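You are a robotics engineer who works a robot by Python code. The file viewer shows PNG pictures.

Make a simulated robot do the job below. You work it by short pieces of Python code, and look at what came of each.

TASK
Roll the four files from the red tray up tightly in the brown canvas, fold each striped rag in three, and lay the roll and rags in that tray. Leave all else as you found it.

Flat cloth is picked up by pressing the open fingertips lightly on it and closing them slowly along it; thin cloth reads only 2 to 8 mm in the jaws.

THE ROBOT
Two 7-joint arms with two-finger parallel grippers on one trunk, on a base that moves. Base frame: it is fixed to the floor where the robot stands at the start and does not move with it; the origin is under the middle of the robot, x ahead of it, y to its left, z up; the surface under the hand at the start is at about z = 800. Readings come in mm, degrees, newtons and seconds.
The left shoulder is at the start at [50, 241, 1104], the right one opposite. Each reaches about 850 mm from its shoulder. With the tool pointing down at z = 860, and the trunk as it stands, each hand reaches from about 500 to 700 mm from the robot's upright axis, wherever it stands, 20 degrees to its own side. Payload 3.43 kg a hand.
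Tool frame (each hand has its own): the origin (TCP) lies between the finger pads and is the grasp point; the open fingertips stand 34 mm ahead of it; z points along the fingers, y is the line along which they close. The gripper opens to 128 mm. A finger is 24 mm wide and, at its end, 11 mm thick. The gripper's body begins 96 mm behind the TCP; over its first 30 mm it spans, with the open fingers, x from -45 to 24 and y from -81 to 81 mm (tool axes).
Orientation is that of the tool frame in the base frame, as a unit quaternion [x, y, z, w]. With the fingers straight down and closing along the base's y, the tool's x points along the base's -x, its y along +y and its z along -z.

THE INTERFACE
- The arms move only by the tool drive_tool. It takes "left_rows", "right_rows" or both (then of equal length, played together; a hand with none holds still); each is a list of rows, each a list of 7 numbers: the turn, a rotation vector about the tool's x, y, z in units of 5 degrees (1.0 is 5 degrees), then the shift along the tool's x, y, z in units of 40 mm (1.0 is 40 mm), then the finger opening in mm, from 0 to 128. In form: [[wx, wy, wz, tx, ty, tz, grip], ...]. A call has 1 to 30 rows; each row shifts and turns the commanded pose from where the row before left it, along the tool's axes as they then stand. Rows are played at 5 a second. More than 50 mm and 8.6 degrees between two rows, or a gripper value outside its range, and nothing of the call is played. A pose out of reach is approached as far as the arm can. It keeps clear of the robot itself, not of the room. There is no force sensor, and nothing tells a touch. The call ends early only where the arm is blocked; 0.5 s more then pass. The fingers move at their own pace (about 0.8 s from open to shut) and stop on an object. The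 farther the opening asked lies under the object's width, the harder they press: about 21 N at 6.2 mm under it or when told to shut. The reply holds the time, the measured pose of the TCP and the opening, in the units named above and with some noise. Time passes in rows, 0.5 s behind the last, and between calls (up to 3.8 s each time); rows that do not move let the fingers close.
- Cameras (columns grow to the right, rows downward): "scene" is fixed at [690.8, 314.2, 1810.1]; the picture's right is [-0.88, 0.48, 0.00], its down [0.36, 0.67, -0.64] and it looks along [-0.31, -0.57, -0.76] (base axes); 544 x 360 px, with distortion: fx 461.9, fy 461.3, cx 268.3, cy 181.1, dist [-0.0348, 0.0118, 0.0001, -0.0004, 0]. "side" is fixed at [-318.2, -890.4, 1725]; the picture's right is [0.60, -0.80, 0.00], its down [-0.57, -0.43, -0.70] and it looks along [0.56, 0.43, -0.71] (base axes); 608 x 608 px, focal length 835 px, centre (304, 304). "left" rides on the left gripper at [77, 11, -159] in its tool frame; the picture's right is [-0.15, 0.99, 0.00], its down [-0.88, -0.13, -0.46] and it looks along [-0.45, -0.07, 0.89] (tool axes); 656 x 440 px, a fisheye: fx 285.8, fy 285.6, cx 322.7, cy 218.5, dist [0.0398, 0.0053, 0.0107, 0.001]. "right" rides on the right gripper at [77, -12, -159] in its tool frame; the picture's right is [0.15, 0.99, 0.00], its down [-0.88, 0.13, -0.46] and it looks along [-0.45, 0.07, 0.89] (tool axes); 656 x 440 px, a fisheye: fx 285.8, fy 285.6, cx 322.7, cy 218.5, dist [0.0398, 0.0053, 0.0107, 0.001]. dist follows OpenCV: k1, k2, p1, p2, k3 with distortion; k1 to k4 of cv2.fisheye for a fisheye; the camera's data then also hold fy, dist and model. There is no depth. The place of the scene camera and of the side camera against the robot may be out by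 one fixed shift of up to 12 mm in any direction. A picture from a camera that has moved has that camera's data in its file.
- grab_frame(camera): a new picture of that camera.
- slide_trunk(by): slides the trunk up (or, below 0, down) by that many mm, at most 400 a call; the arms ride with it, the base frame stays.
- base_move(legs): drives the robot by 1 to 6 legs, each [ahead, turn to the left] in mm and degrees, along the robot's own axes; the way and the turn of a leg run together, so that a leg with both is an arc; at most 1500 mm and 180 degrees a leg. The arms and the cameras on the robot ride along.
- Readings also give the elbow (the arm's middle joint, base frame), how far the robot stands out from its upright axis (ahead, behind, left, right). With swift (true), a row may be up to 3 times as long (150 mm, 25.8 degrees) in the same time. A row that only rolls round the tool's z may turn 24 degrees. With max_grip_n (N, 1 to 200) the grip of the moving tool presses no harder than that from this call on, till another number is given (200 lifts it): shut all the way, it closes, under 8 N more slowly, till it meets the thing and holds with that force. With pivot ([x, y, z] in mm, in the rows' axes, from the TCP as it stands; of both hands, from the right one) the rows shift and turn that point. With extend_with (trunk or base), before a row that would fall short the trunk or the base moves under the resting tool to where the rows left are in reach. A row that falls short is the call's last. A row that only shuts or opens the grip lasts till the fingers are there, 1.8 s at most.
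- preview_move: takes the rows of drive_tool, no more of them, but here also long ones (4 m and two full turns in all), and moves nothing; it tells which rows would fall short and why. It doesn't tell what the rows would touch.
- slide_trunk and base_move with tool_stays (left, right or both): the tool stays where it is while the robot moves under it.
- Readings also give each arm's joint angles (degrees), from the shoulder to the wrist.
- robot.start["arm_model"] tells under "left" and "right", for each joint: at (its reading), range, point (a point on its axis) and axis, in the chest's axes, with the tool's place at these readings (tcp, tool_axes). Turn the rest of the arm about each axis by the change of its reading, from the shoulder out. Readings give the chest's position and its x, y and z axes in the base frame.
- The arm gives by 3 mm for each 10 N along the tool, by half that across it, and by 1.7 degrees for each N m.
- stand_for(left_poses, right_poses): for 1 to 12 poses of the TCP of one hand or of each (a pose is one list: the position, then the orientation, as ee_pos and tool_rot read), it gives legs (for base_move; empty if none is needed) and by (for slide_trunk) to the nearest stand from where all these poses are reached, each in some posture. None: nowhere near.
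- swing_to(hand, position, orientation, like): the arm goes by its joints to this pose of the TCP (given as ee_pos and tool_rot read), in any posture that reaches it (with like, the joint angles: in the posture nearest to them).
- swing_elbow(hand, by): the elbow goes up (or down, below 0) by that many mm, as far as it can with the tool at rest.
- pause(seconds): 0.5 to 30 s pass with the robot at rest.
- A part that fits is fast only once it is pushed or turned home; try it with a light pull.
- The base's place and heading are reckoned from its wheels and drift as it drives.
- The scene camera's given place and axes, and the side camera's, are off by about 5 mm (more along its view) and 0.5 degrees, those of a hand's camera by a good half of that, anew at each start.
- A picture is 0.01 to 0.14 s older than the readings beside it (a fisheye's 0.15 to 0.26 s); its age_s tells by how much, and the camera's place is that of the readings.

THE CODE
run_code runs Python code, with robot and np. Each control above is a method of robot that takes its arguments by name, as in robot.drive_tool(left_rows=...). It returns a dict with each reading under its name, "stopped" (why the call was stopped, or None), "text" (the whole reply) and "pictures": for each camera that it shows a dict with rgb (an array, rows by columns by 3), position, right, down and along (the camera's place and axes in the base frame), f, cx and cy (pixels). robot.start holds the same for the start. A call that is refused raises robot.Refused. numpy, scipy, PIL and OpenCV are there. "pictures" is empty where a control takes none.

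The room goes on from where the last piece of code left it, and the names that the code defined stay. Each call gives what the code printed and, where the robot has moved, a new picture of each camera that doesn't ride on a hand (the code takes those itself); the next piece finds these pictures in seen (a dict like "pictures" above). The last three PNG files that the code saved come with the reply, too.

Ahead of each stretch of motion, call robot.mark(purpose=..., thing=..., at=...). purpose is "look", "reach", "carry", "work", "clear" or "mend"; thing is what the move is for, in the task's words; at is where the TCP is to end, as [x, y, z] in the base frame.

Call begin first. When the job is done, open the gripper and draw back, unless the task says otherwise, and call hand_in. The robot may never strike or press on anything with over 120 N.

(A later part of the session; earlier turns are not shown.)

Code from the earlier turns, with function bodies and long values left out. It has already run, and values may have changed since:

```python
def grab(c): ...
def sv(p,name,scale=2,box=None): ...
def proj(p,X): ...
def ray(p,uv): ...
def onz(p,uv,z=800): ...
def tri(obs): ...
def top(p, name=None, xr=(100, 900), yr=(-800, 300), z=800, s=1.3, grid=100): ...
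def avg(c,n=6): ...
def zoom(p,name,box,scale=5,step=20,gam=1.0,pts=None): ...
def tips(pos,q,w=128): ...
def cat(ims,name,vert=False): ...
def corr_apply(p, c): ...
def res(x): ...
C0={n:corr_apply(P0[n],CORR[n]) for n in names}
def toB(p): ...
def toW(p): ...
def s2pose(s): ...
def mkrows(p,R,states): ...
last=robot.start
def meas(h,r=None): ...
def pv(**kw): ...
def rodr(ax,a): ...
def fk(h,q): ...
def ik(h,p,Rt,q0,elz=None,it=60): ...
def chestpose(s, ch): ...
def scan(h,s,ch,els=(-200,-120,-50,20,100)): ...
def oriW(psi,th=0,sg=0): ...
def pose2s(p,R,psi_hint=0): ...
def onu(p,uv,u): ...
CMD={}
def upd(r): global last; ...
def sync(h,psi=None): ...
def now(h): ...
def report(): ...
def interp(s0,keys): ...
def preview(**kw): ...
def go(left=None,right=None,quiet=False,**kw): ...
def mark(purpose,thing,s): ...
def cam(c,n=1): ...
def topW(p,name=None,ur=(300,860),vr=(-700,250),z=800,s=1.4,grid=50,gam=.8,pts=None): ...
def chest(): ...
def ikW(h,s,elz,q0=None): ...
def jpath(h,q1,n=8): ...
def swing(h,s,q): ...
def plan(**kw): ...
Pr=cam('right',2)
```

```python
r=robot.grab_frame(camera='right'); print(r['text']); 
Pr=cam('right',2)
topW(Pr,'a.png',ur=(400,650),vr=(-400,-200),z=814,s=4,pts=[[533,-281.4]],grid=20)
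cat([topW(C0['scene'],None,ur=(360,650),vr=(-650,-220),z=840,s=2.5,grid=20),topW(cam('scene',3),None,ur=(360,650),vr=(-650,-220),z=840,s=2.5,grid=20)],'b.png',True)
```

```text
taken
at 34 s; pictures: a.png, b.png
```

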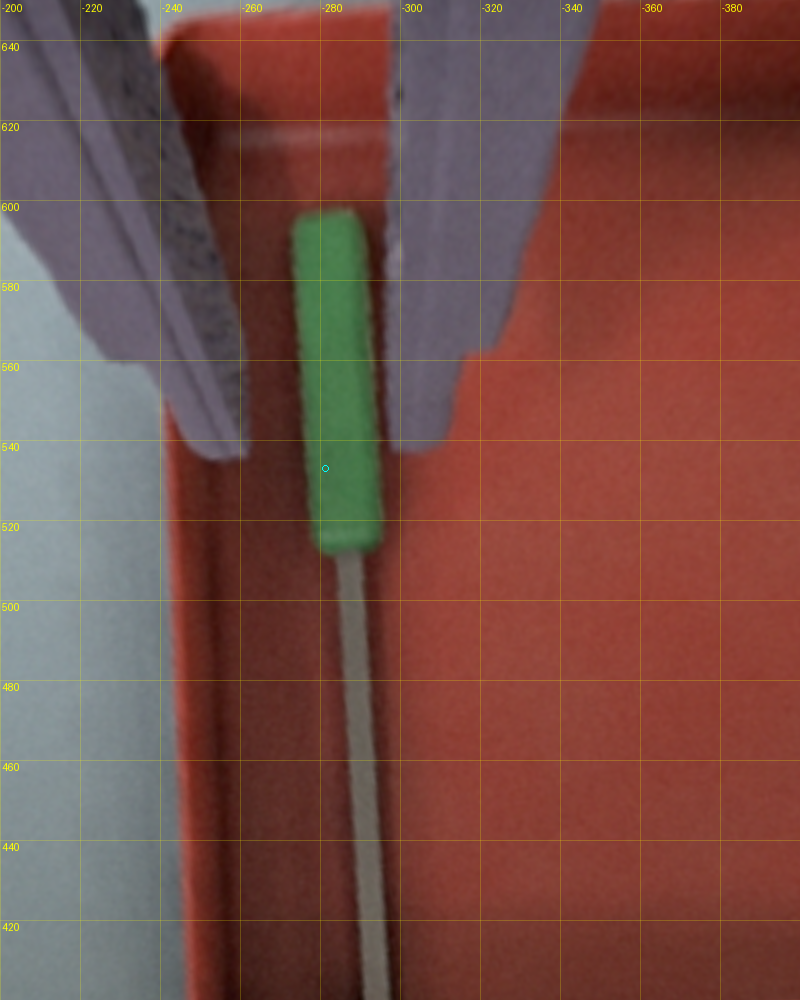

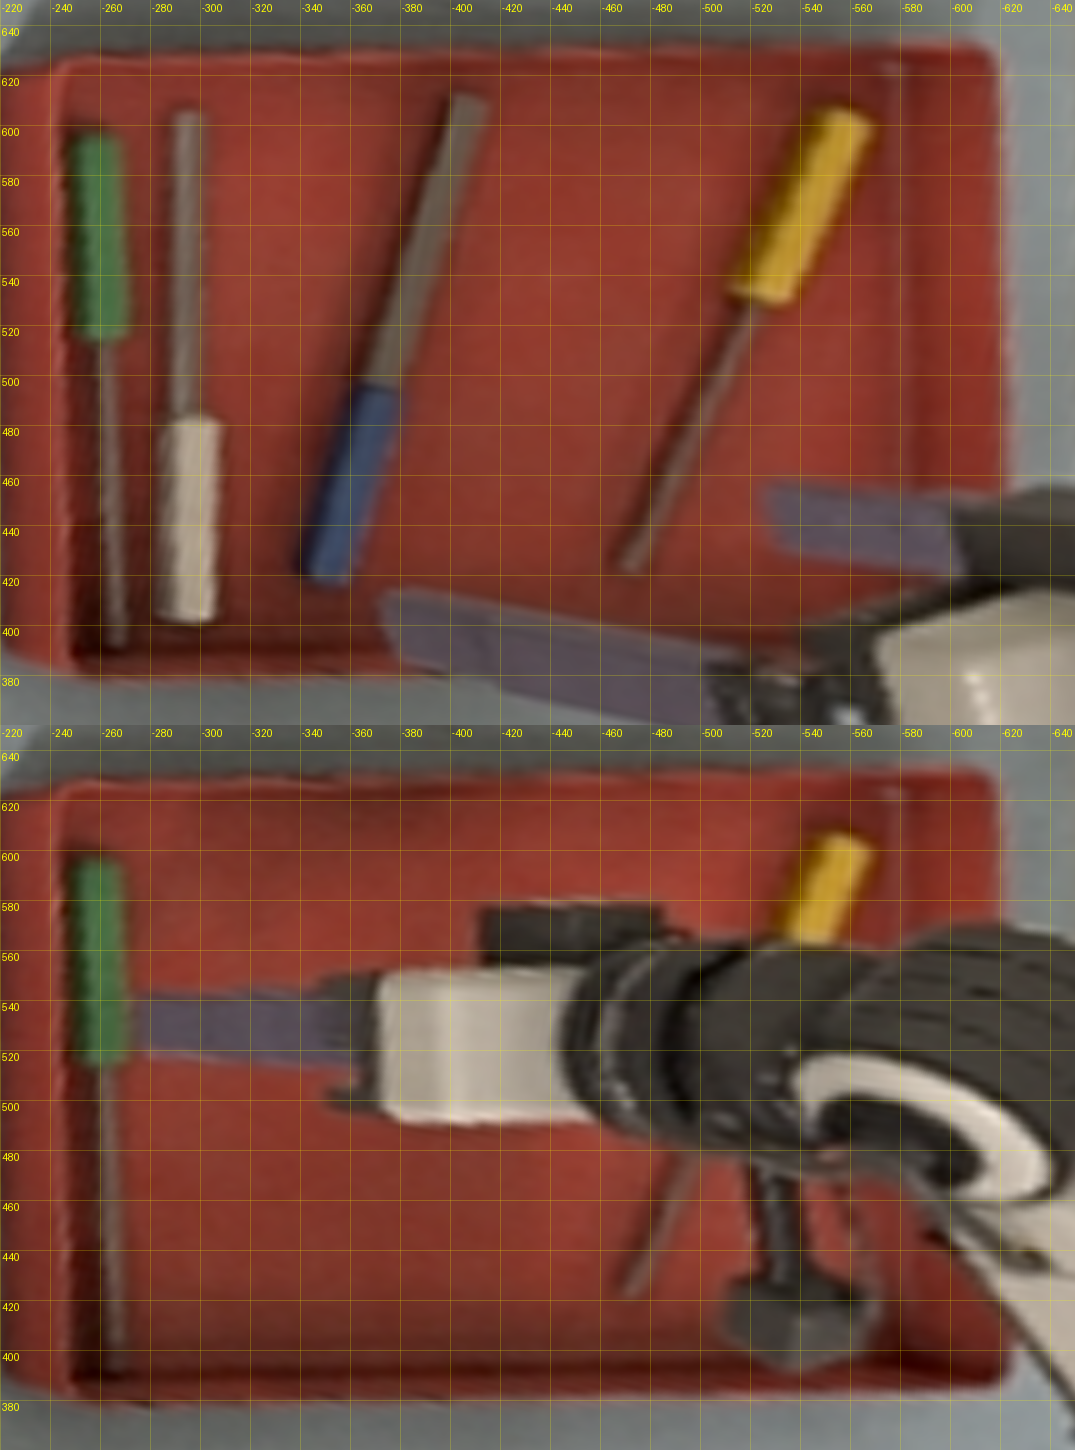

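```python
go(right=[(4,[533,-281.6,809,182,0,0]),(1,[]),(3,[None]*6+[11]),(2,[])],quiet=True)
print(last['right_gripper_width']); assert 13<last['right_gripper_width']<22
mark('carry','green file',[541,-57,815.5,90,0,0])
go(right=[(3,[533,-279,868,180,0,0]),(6,[537,-170,885,136,0,0]),(6,[541,-57,855,90,0,0]),(2,[541,-57,828,90,0,0]),(1,[])])
Pr=cam('right',2); sv(Pr,'b.png',2)
topW(Pr,'a.png',ur=(480,600),vr=(-160,110),z=822,s=4.5,grid=20)
```

```text
17.2
stretched 1.25
left now [470.3 254.5 914.9 180.1   7.9  -0.   50.2] err [ 0.3 -0.5 -0.1  0.1 -0.1 -0.   0.2] q [ 109   60  -97  120  -84   90 -119] el [ 270.  506. 1159.]
right now [540.5 -57.1 826.9  90.   -0.1   0.1  17.2] err [-0.5 -0.1 -1.1 -0.  -0.1  0.1  6.2] q [ 85  20 -84  87 -95  94 -24] el [ 400. -322. 1080.]
t 40.8 stopped None chest z 1104.3
at 41 s; pictures: scene, side, b.png, a.png
```

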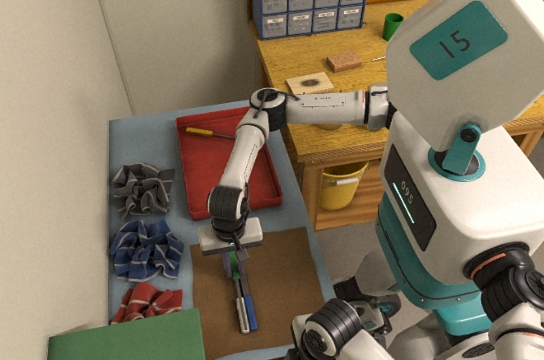

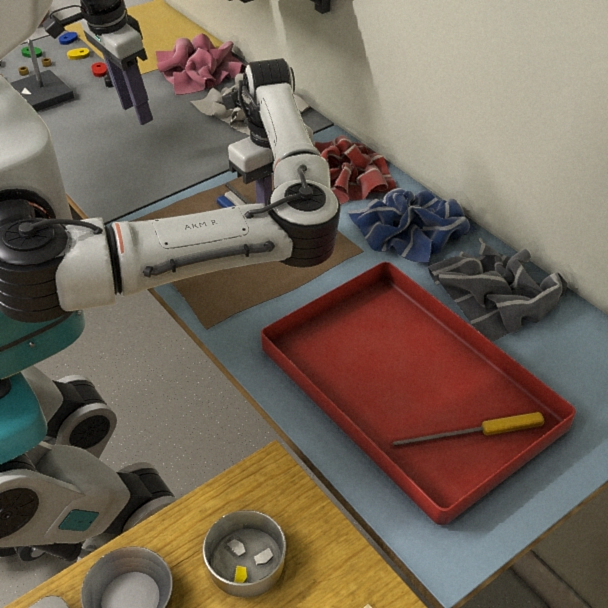

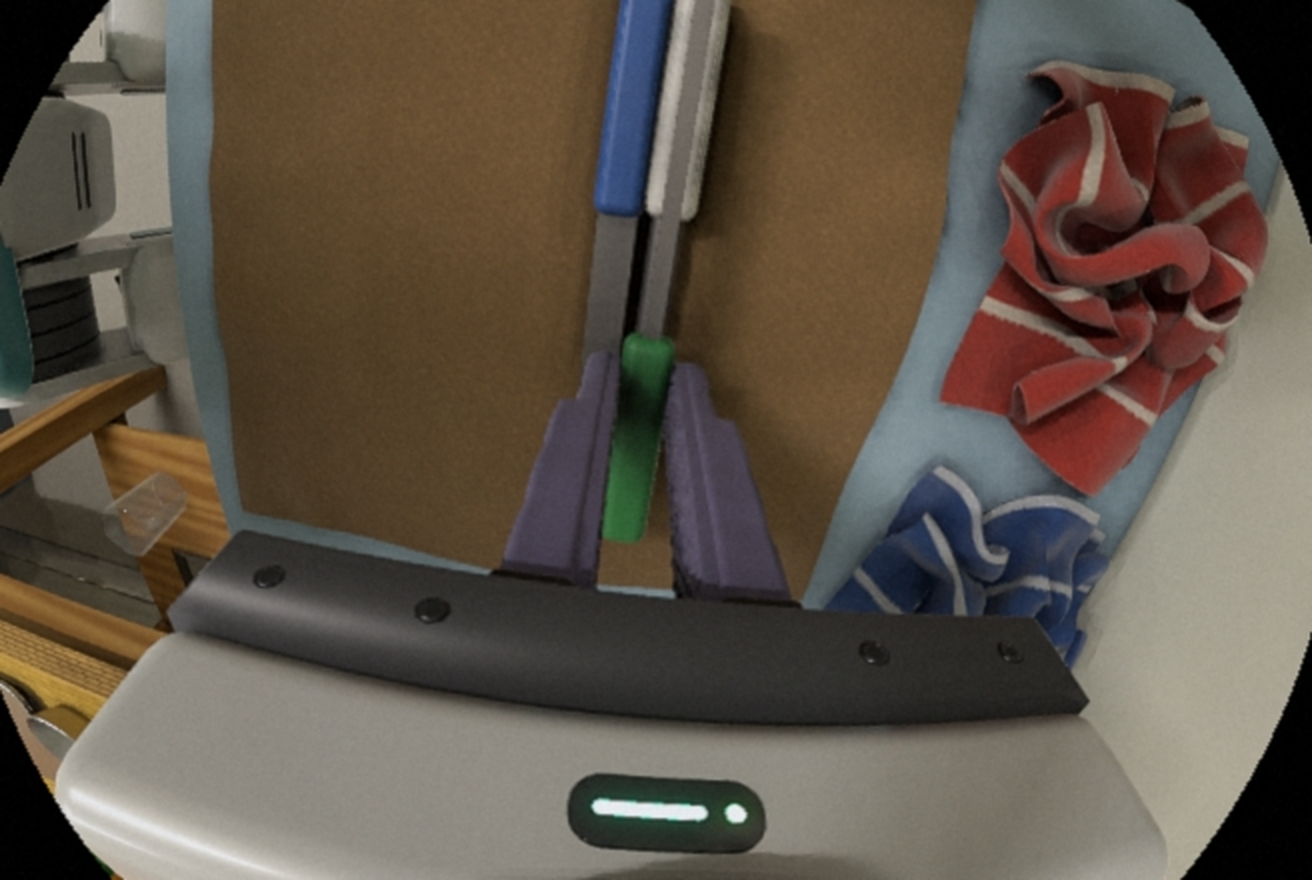

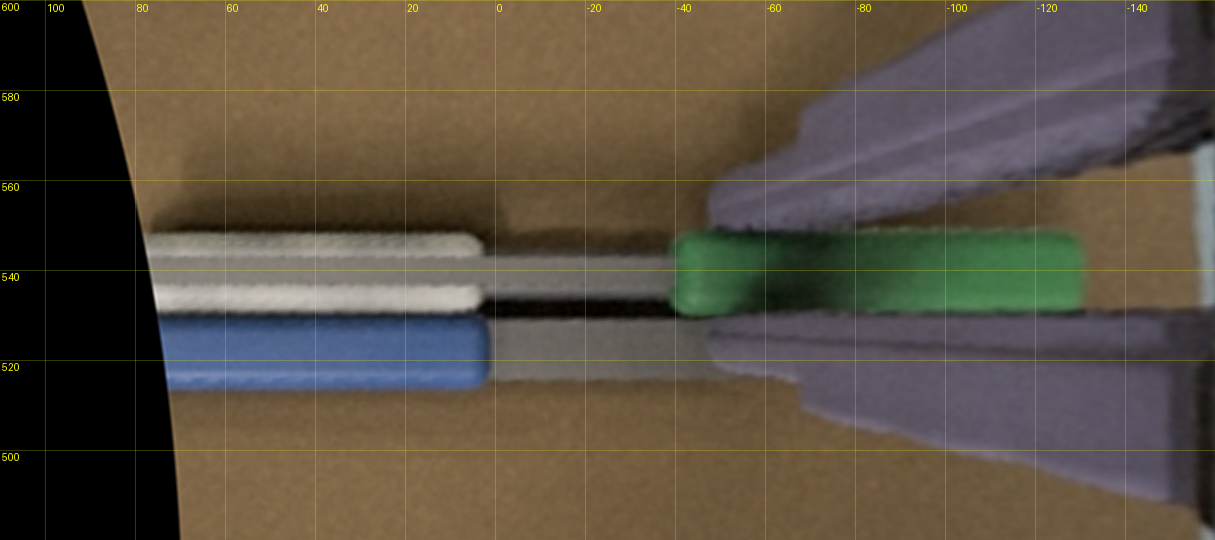

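```python
go(right=[(3,[541,-57,816,90,0,0]),(1,[]),(2,[None]*6+[27])],quiet=True); print(now('right'))
mark('reach','yellow file',[516.3,-544.5,808.5,154.6,0,0])
go(right=[(3,[541,-62,865,92,0,0,27]),(6,[530,-300,888,123,0,0,27]),(7,[516.3,-544.5,850,154.6,0,0,27]),(1,[])])
Pr=cam('right',2)
topW(Pr,'a.png',ur=(400,650),vr=(-640,-440),z=813,s=4,pts=[[516.3,-544.5]],grid=20)
cat([topW(cam('left',2),None,ur=(490,600),vr=(-190,150),z=816,s=3.5,grid=20),topW(cam('scene',3),None,ur=(490,600),vr=(-190,150),z=816,s=3.5,grid=20),zoom(cam('side',3),None,(190,170,330,280),6,0)],'b.png',True)
```

```text
[540.446 -56.93  815.     89.992  -0.183   0.138  27.2  ]
stretched 1.1
left now [470.4 254.6 914.7 180.1   7.9  -0.   50.2] err [ 0.4 -0.4 -0.3  0.1 -0.1 -0.   0.2] q [ 109   60  -97  120  -84   90 -119] el [ 270.  506. 1159.]
right now [ 515.6 -544.5  849.3  154.7   -0.1   -0.2   27.2] err [-0.7  0.  -0.7  0.1 -0.1 -0.2  0.2] q [  85   72  -80   72  -93   94 -155] el [ 216. -523. 1097.]
t 46.4 stopped None chest z 1104.2
at 46 s; pictures: scene, side, a.png, b.png
```

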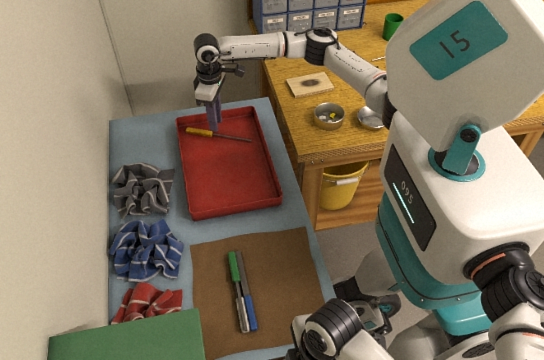

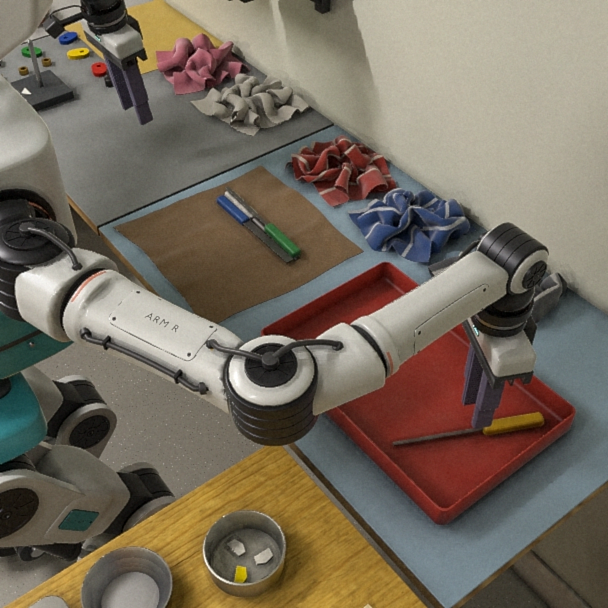

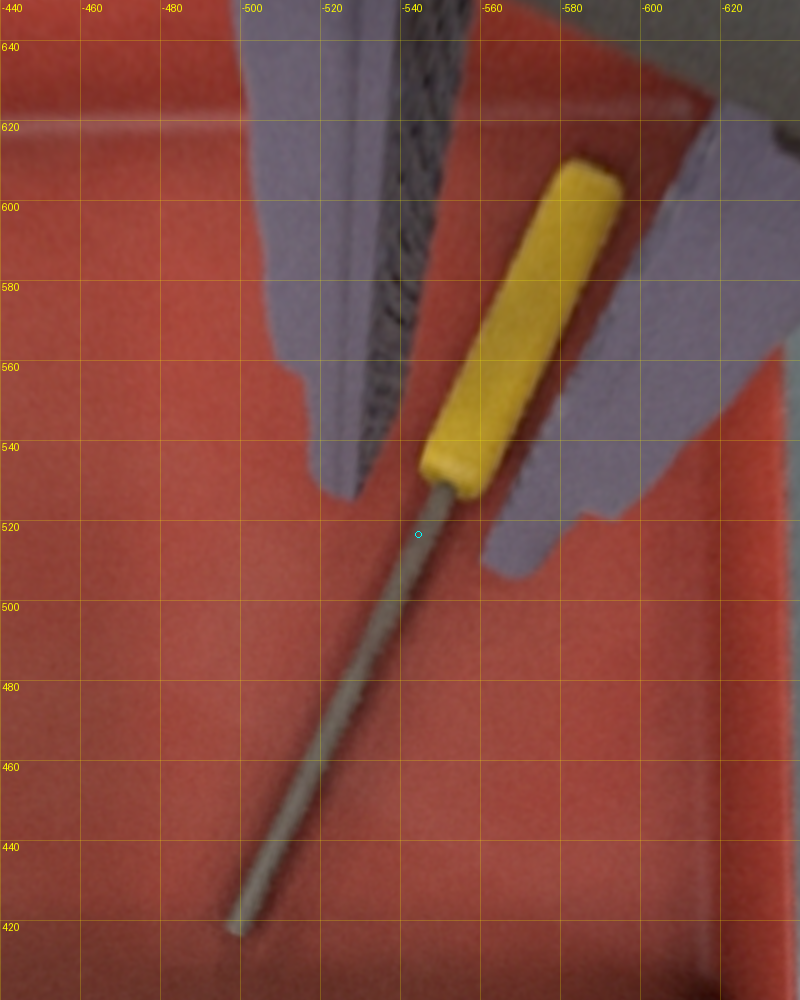

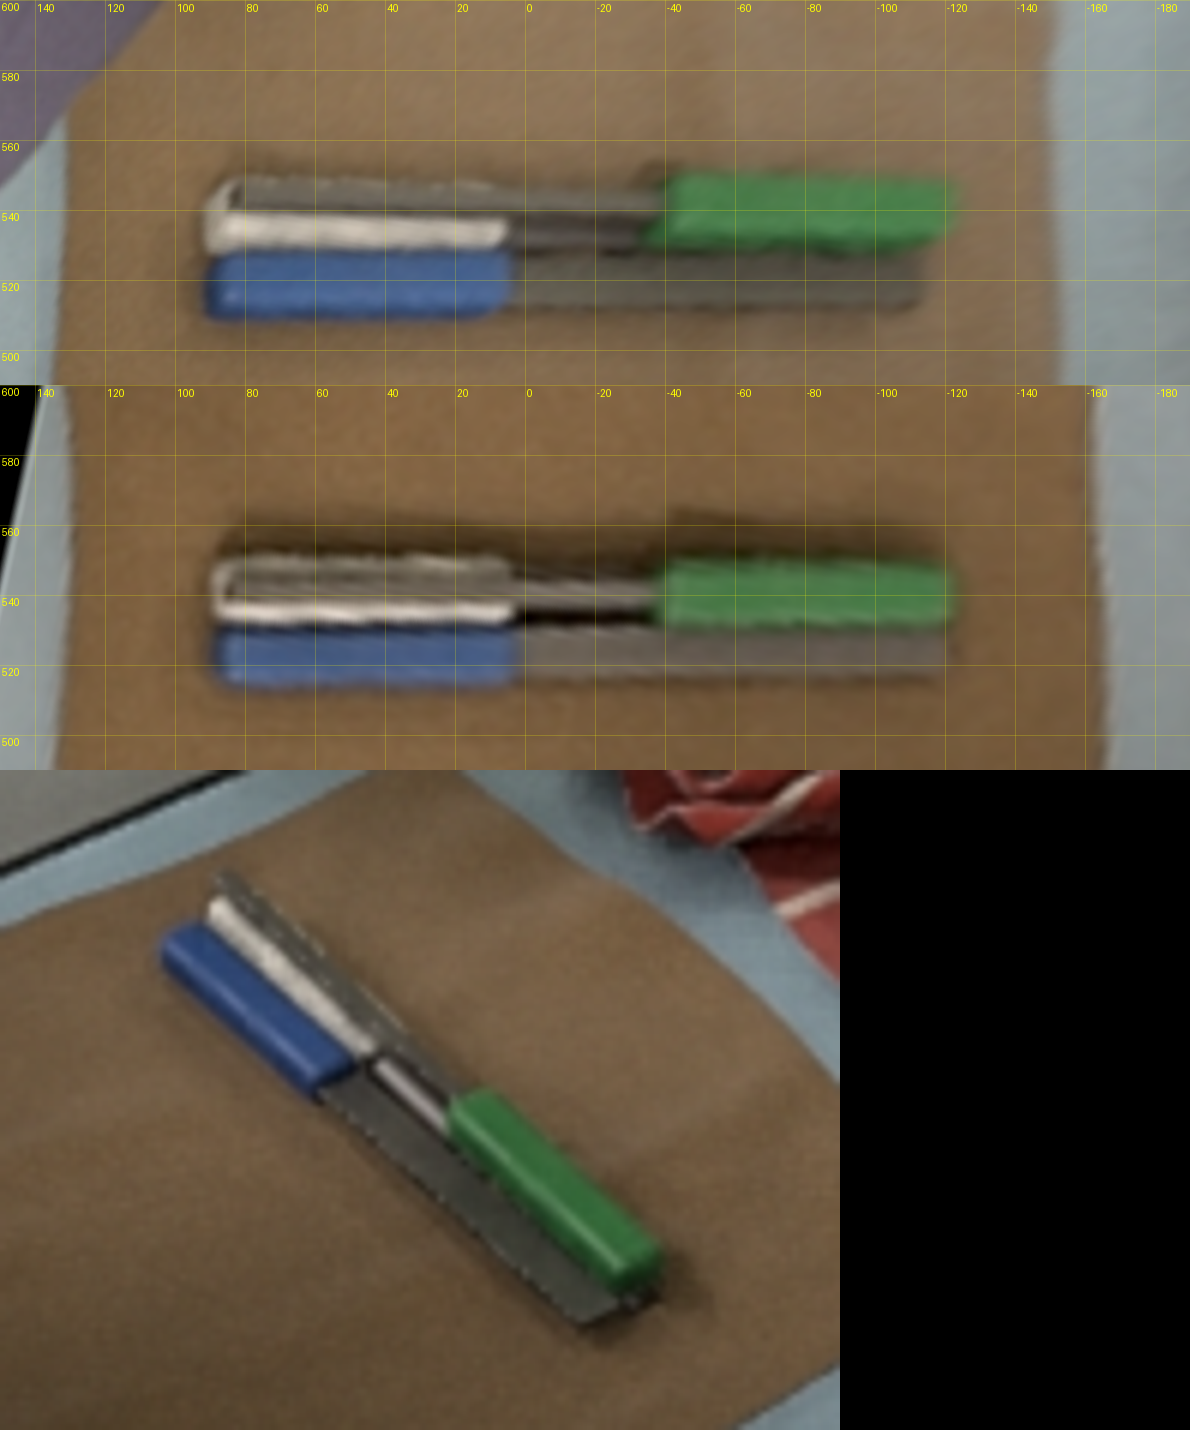

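```python
go(right=[(4,[515.5,-544.3,810,154.8,0,0]),(1,[]),(4,[None]*6+[0]),(2,[])],quiet=True)
print(last['right_gripper_width']); assert 3<last['right_gripper_width']<10
mark('carry','yellow file',[522,-22,816,90,0,0])
go(right=[(4,[515,-538,868,153,0,0]),(8,[519,-280,888,122,0,0]),(8,[522,-22,858,90,0,0]),(2,[522,-22,834,90,0,0]),(1,[])])
Pr=cam('right',2); sv(Pr,'b.png',2)
cat([topW(Pr,None,ur=(480,600),vr=(-160,110),z=836,s=4.5,grid=20),topW(cam('left',2),None,ur=(480,600),vr=(-160,110),z=836,s=4.5,grid=20)],'a.png',True)
```

```text
4.8
left now [470.3 254.5 914.9 180.1   7.9  -0.   50.2] err [ 0.3 -0.5 -0.1  0.1 -0.1 -0.   0.2] q [ 109   60  -97  120  -84   90 -119] el [ 270.  506. 1160.]
right now [521.5 -21.3 833.2  90.   -0.    0.    4.8] err [-0.5  0.7 -0.8 -0.  -0.   0.   4.8] q [ 85  16 -84  88 -95  94 -19] el [ 407. -298. 1081.]
t 54.0 stopped None chest z 1104.5
at 54 s; pictures: scene, side, b.png, a.png
```

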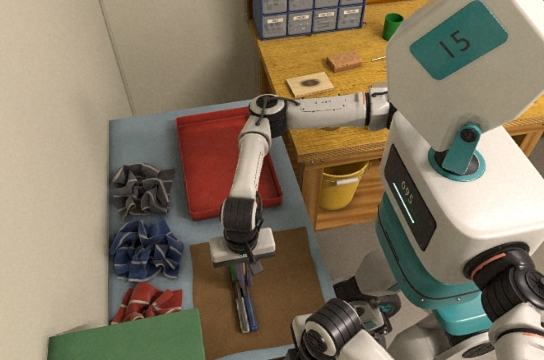

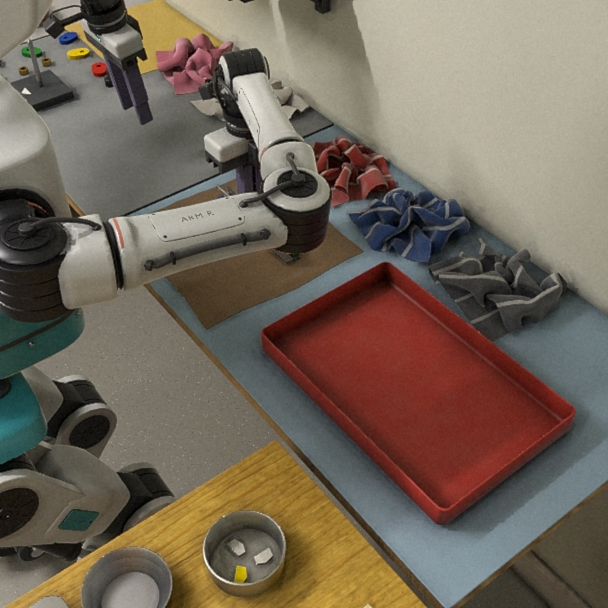

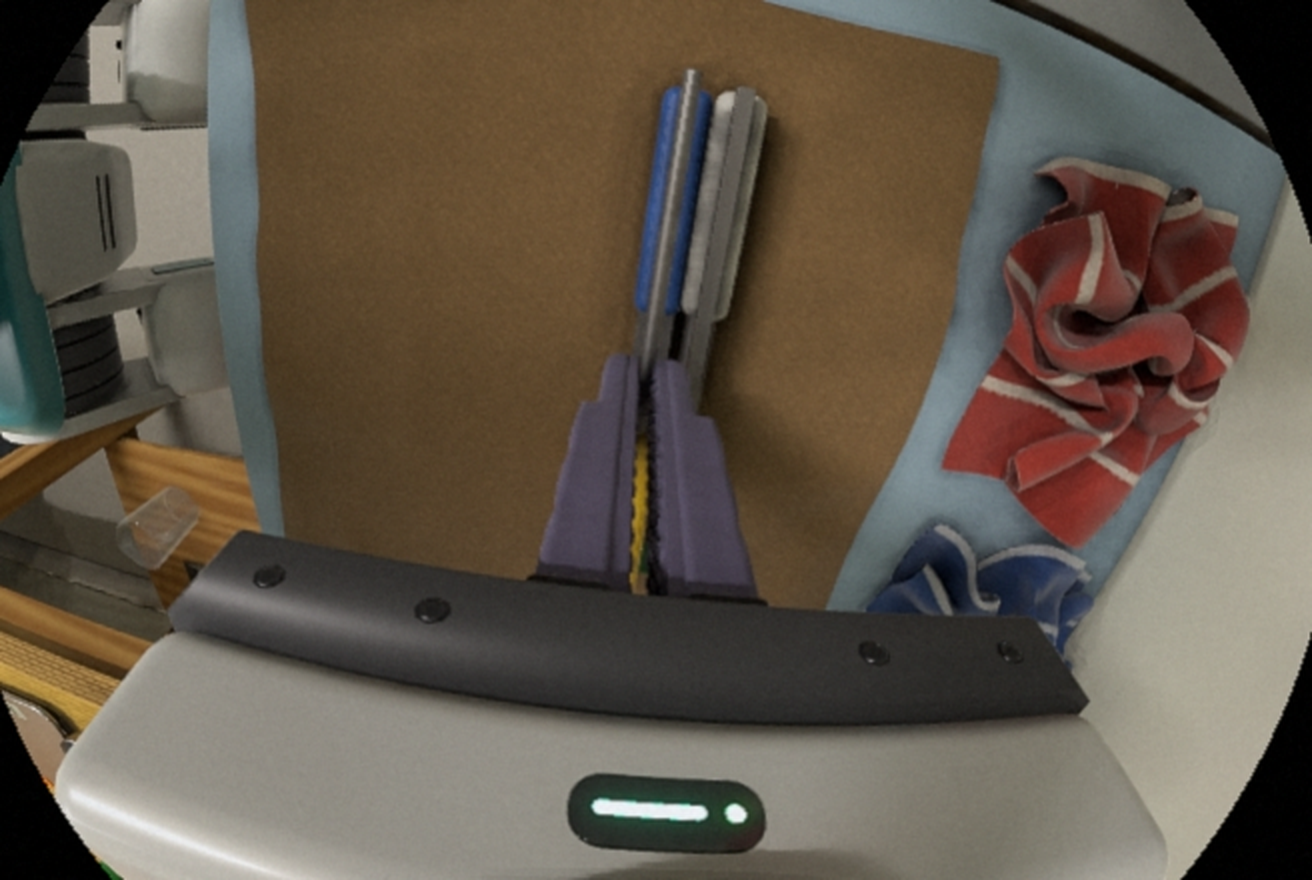

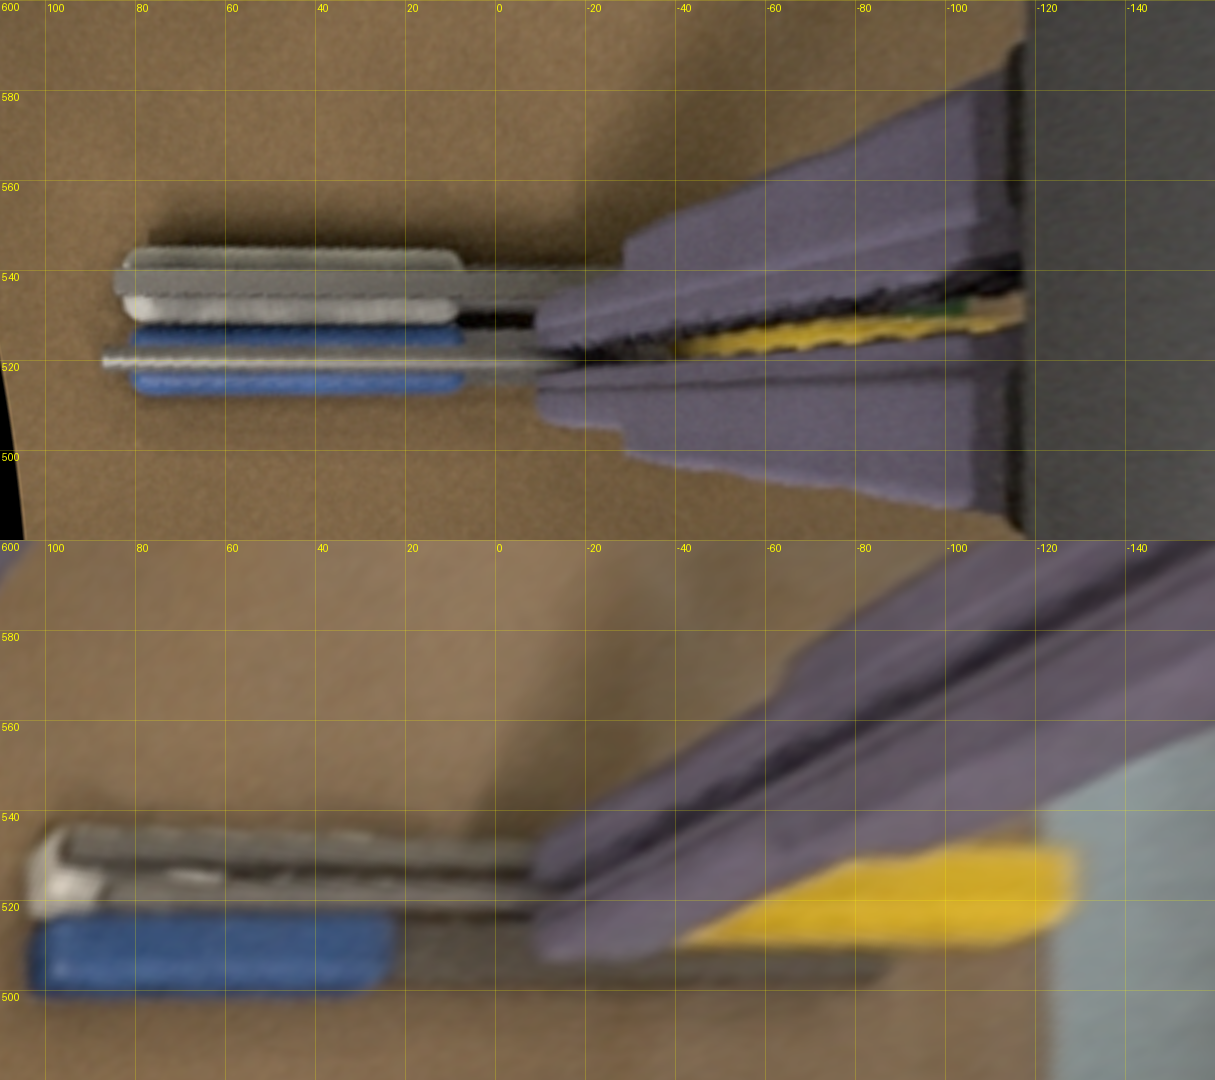

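```python
go(right=[(3,[523,-21,816.8,90,0,0]),(1,[]),(1,[522,-21,816.8,90,0,0,10]),(1,[])],quiet=True); print(now('right'))
mark('reach','far corners of the brown canvas',[629,-147,802,180,12,0])
go(right=[(3,[521.5,-22,858,92,0,0,10]),(11,[626,-147,845,176,11,0,36]),(2,[629,-147,822,180,12,0,36]),(1,[])],
   left=[(3,[]),(11,[622,106,845,180,12,0,36]),(2,[629,103.5,822,180,12,0,36]),(1,[])])
Pr=cam('right',2);Pl=cam('left',2)
cat([topW(Pl,None,ur=(480,680),vr=(-20,180),z=802,s=3.4,grid=20),topW(Pr,None,ur=(480,680),vr=(-220,-20),z=802,s=3.4,grid=20)],'a.png')
sv(Pl,'b.png',2);sv(Pr,'c.png',2)
```

```text
[521.812 -20.259 815.9    89.992  -0.023   0.16   12.   ]
stretched 1.25
left now [629.8 103.2 821.9 180.2  11.8  -0.1  36.2] err [ 0.8 -0.3 -0.1  0.2 -0.2 -0.1  0.2] q [  94   22 -100   80  -95   76 -120] el [ 399.  345. 1123.]
right now [ 628.2 -146.3  820.8  180.    11.8    0.2   35.8] err [-0.8  0.7 -1.2  0.  -0.2  0.2 -0.2] q [  86   31  -88   85 -103   83 -126] el [ 378. -376. 1086.]
t 60.0 stopped None chest z 1104.5
at 60 s; pictures: scene, side, a.png, b.png, c.png
```

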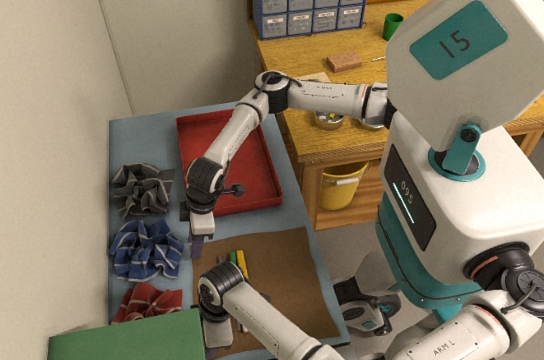

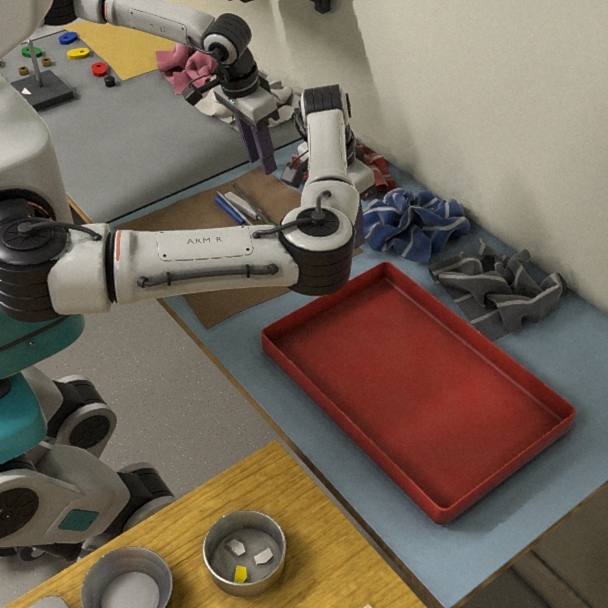

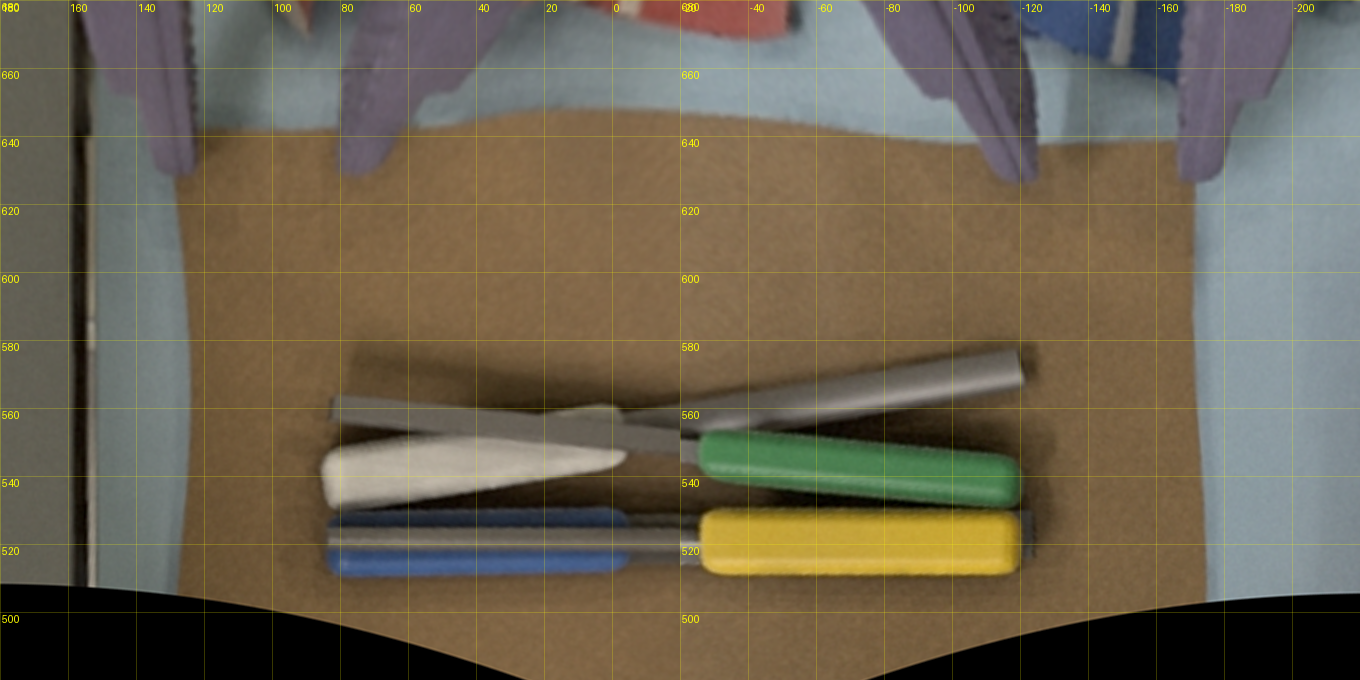

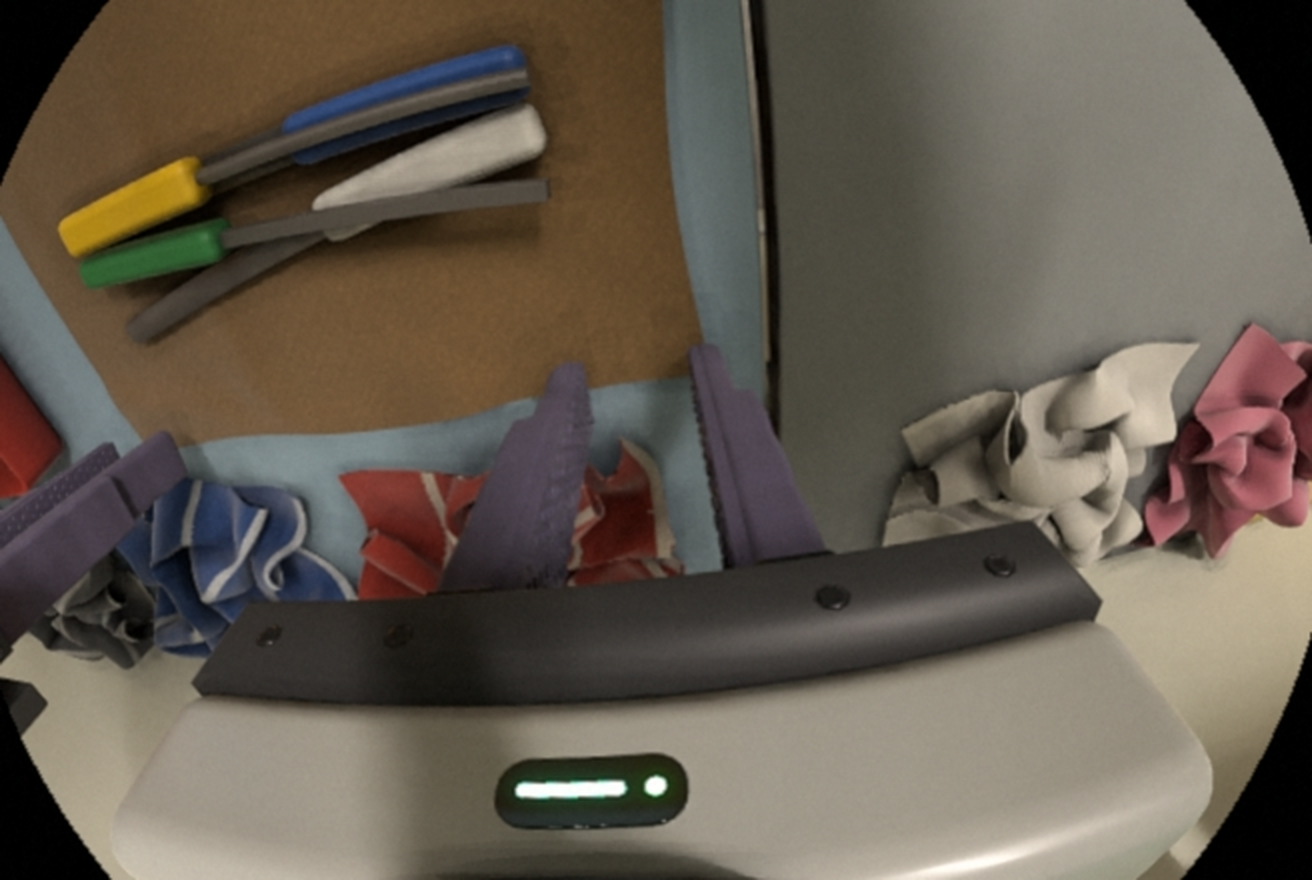

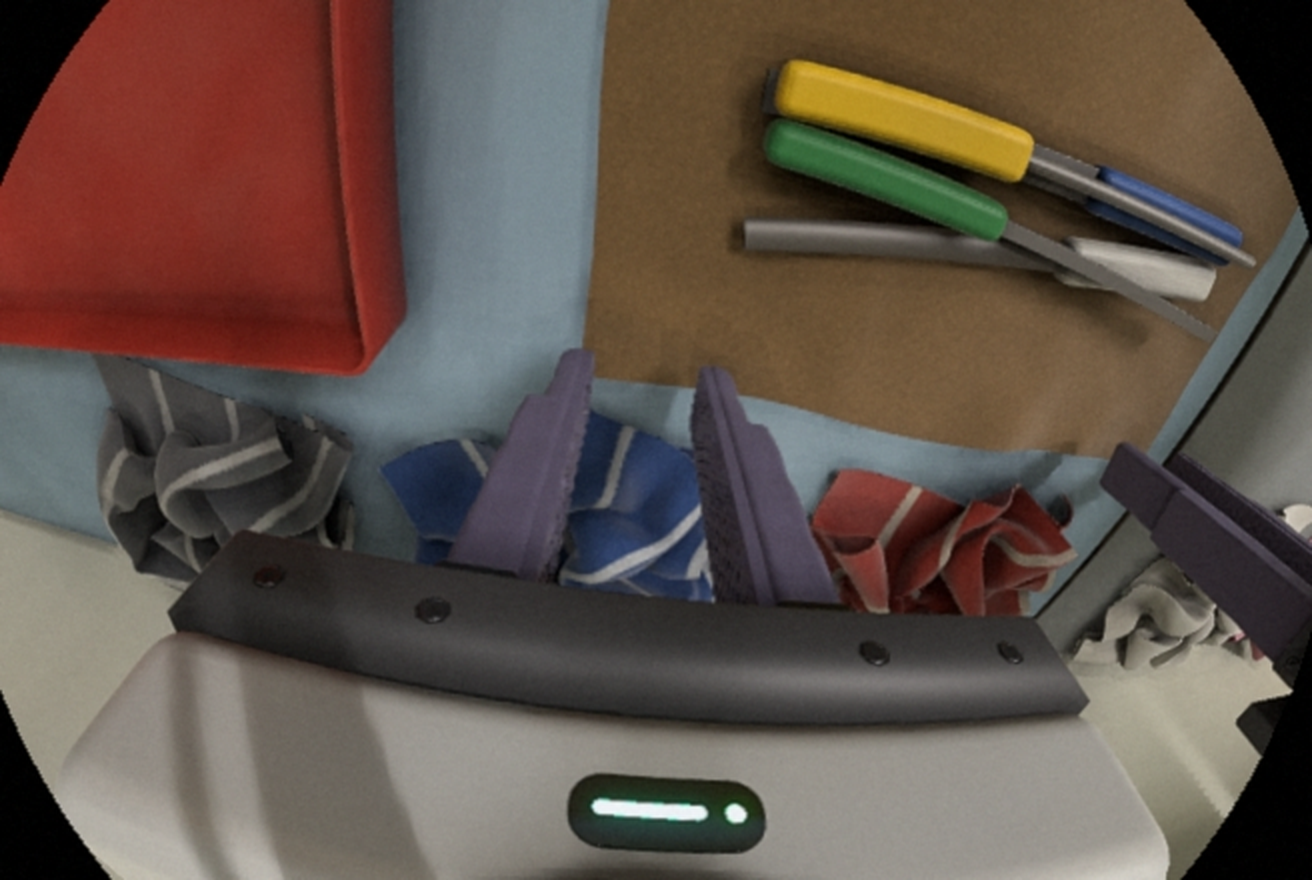

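```python
go(right=[(4,[630,-147.5,803,180,12,0,36]),(1,[])],left=[(4,[629,104,802,180,12,0,36]),(1,[])],max_grip_n=200)
def hands(name='b.png',box=(180,110,480,300),s=2.3,gam=.75):
    global Pl,Pr
    Pl=cam('left',2);Pr=cam('right',2)
    cat([zoom(Pl,None,box,s,0,gam),zoom(Pr,None,box,s,0,gam)],name)
hands()
```

```text
left now [629.6 103.3 803.6 180.2  12.   -0.   36.2] err [ 0.6 -0.7  1.6  0.2 -0.  -0.   0.2] q [  92   22 -100   80  -97   75 -120] el [ 400.  345. 1113.]
right now [ 629.7 -146.9  803.9  179.9   11.9    0.    36. ] err [-0.3  0.6  0.9 -0.1 -0.1  0.   0. ] q [  84   31  -88   84 -104   81 -126] el [ 379. -375. 1078.]
t 61.1 stopped None chest z 1104.7
at 61 s; pictures: scene, side, b.png
```

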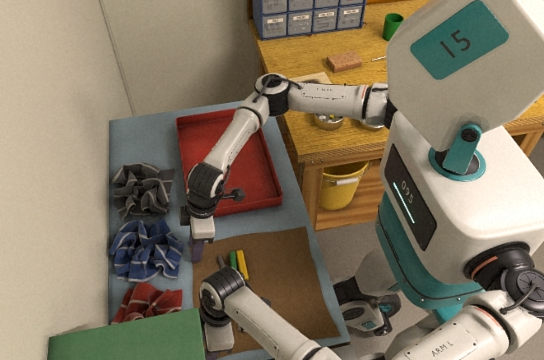

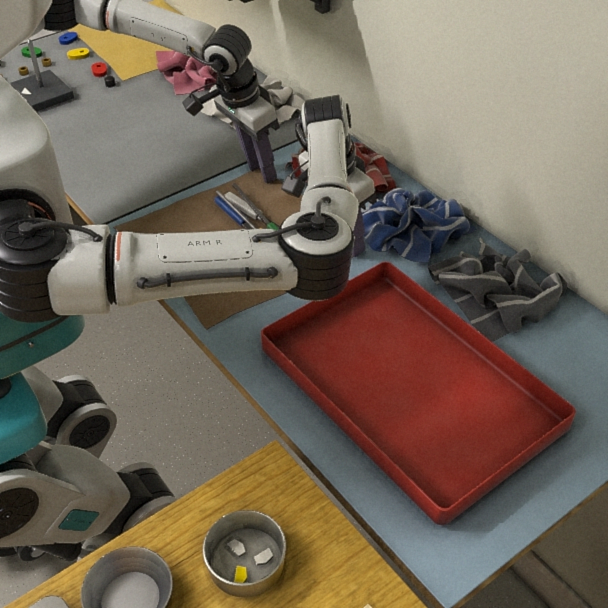

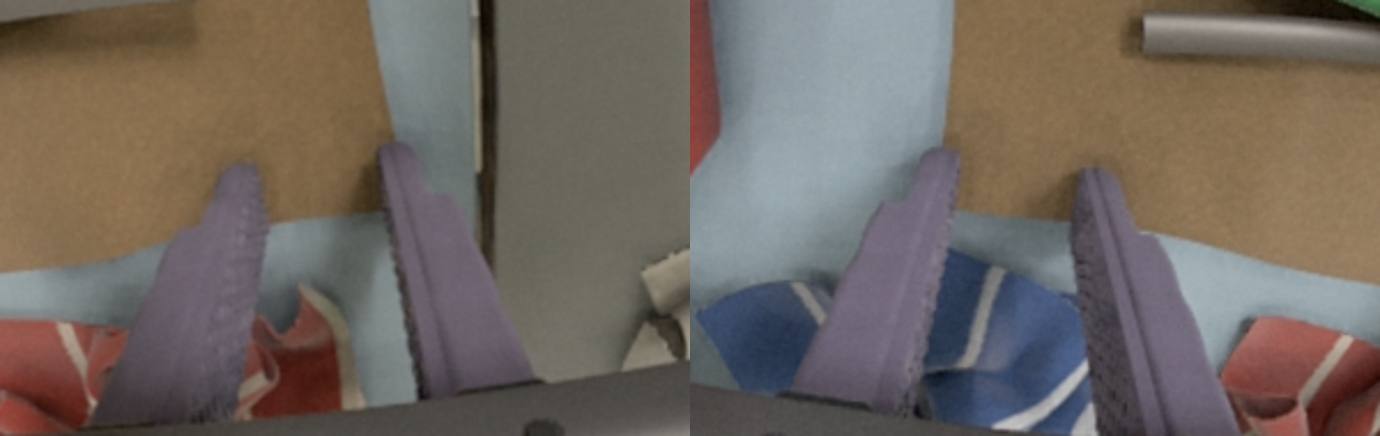

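```python
def lin(s0,s1,n):
    s0=np.array(s0,float);s1=np.array(s1,float)
    return [(1,list(s0+(s1-s0)*(i+1)/n)) for i in range(n)]
def pinch_keys(h,du,dv,n=8):
    s0=CMD[h].copy(); s1=s0.copy(); s1[0]+=du; s1[1]+=dv; s1[6]=0
    return lin(s0,s1,n)+[(2,[])]
go(left=pinch_keys('left',0,-16),right=pinch_keys('right',0,16))
hands()
```

```text
left now [629.6  88.1 803.8 180.1  12.1   0.3   3.6] err [0.6 0.1 1.8 0.1 0.1 0.3 3.6] q [  92   19 -100   79  -97   75 -118] el [ 404.  331. 1113.]
right now [ 629.  -131.4  804.   180.1   12.1   -0.     8.2] err [-1.   0.1  1.   0.1  0.1 -0.   8.2] q [  84   29  -88   84 -105   81 -124] el [ 384. -365. 1078.]
t 63.2 stopped None chest z 1104.5
at 63 s; pictures: scene, side, b.png
```

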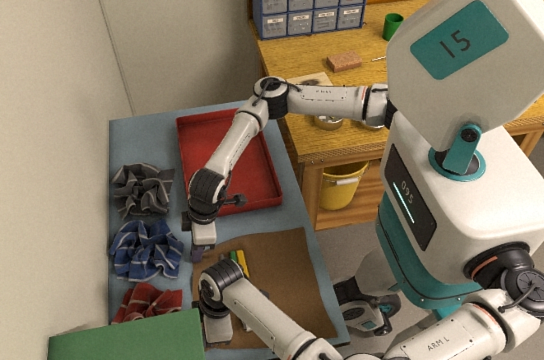

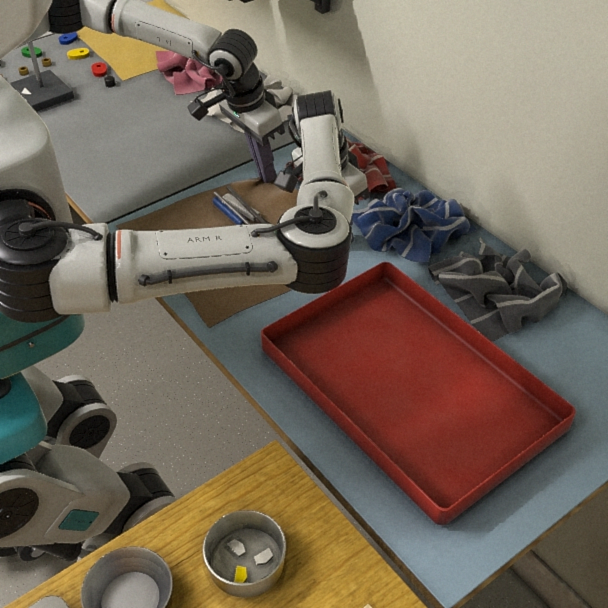

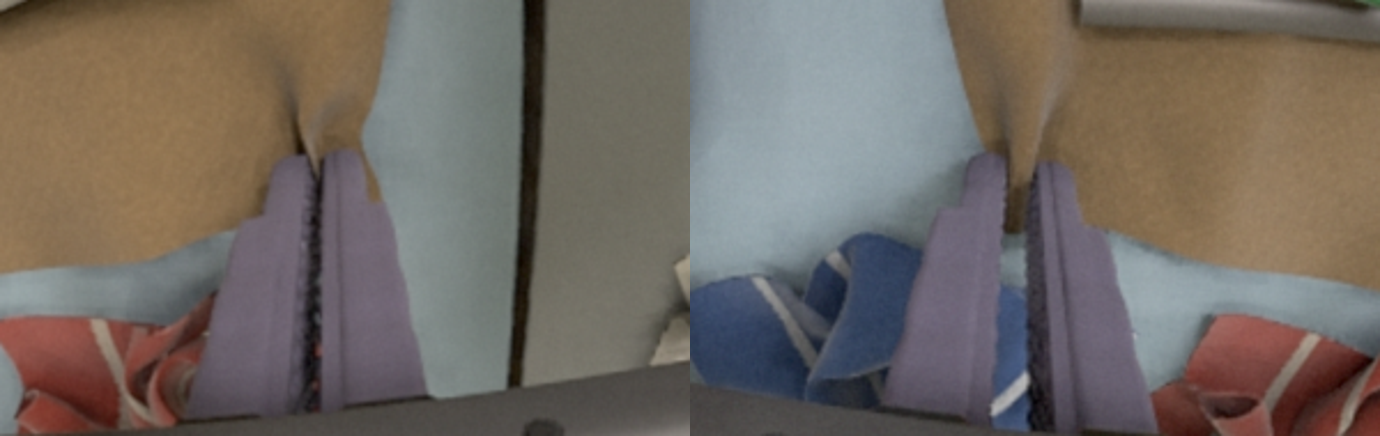

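```python
Pl=cam('left',4);Pr=cam('right',4)
cat([zoom(Pl,None,(260,120,380,240),6,0,.7),zoom(Pr,None,(260,120,380,240),6,0,.7)],'a.png')
sv(Pl,'b.png',2);sv(Pr,'c.png',2)
```

```text
at 63 s; pictures: a.png, b.png, c.png
```

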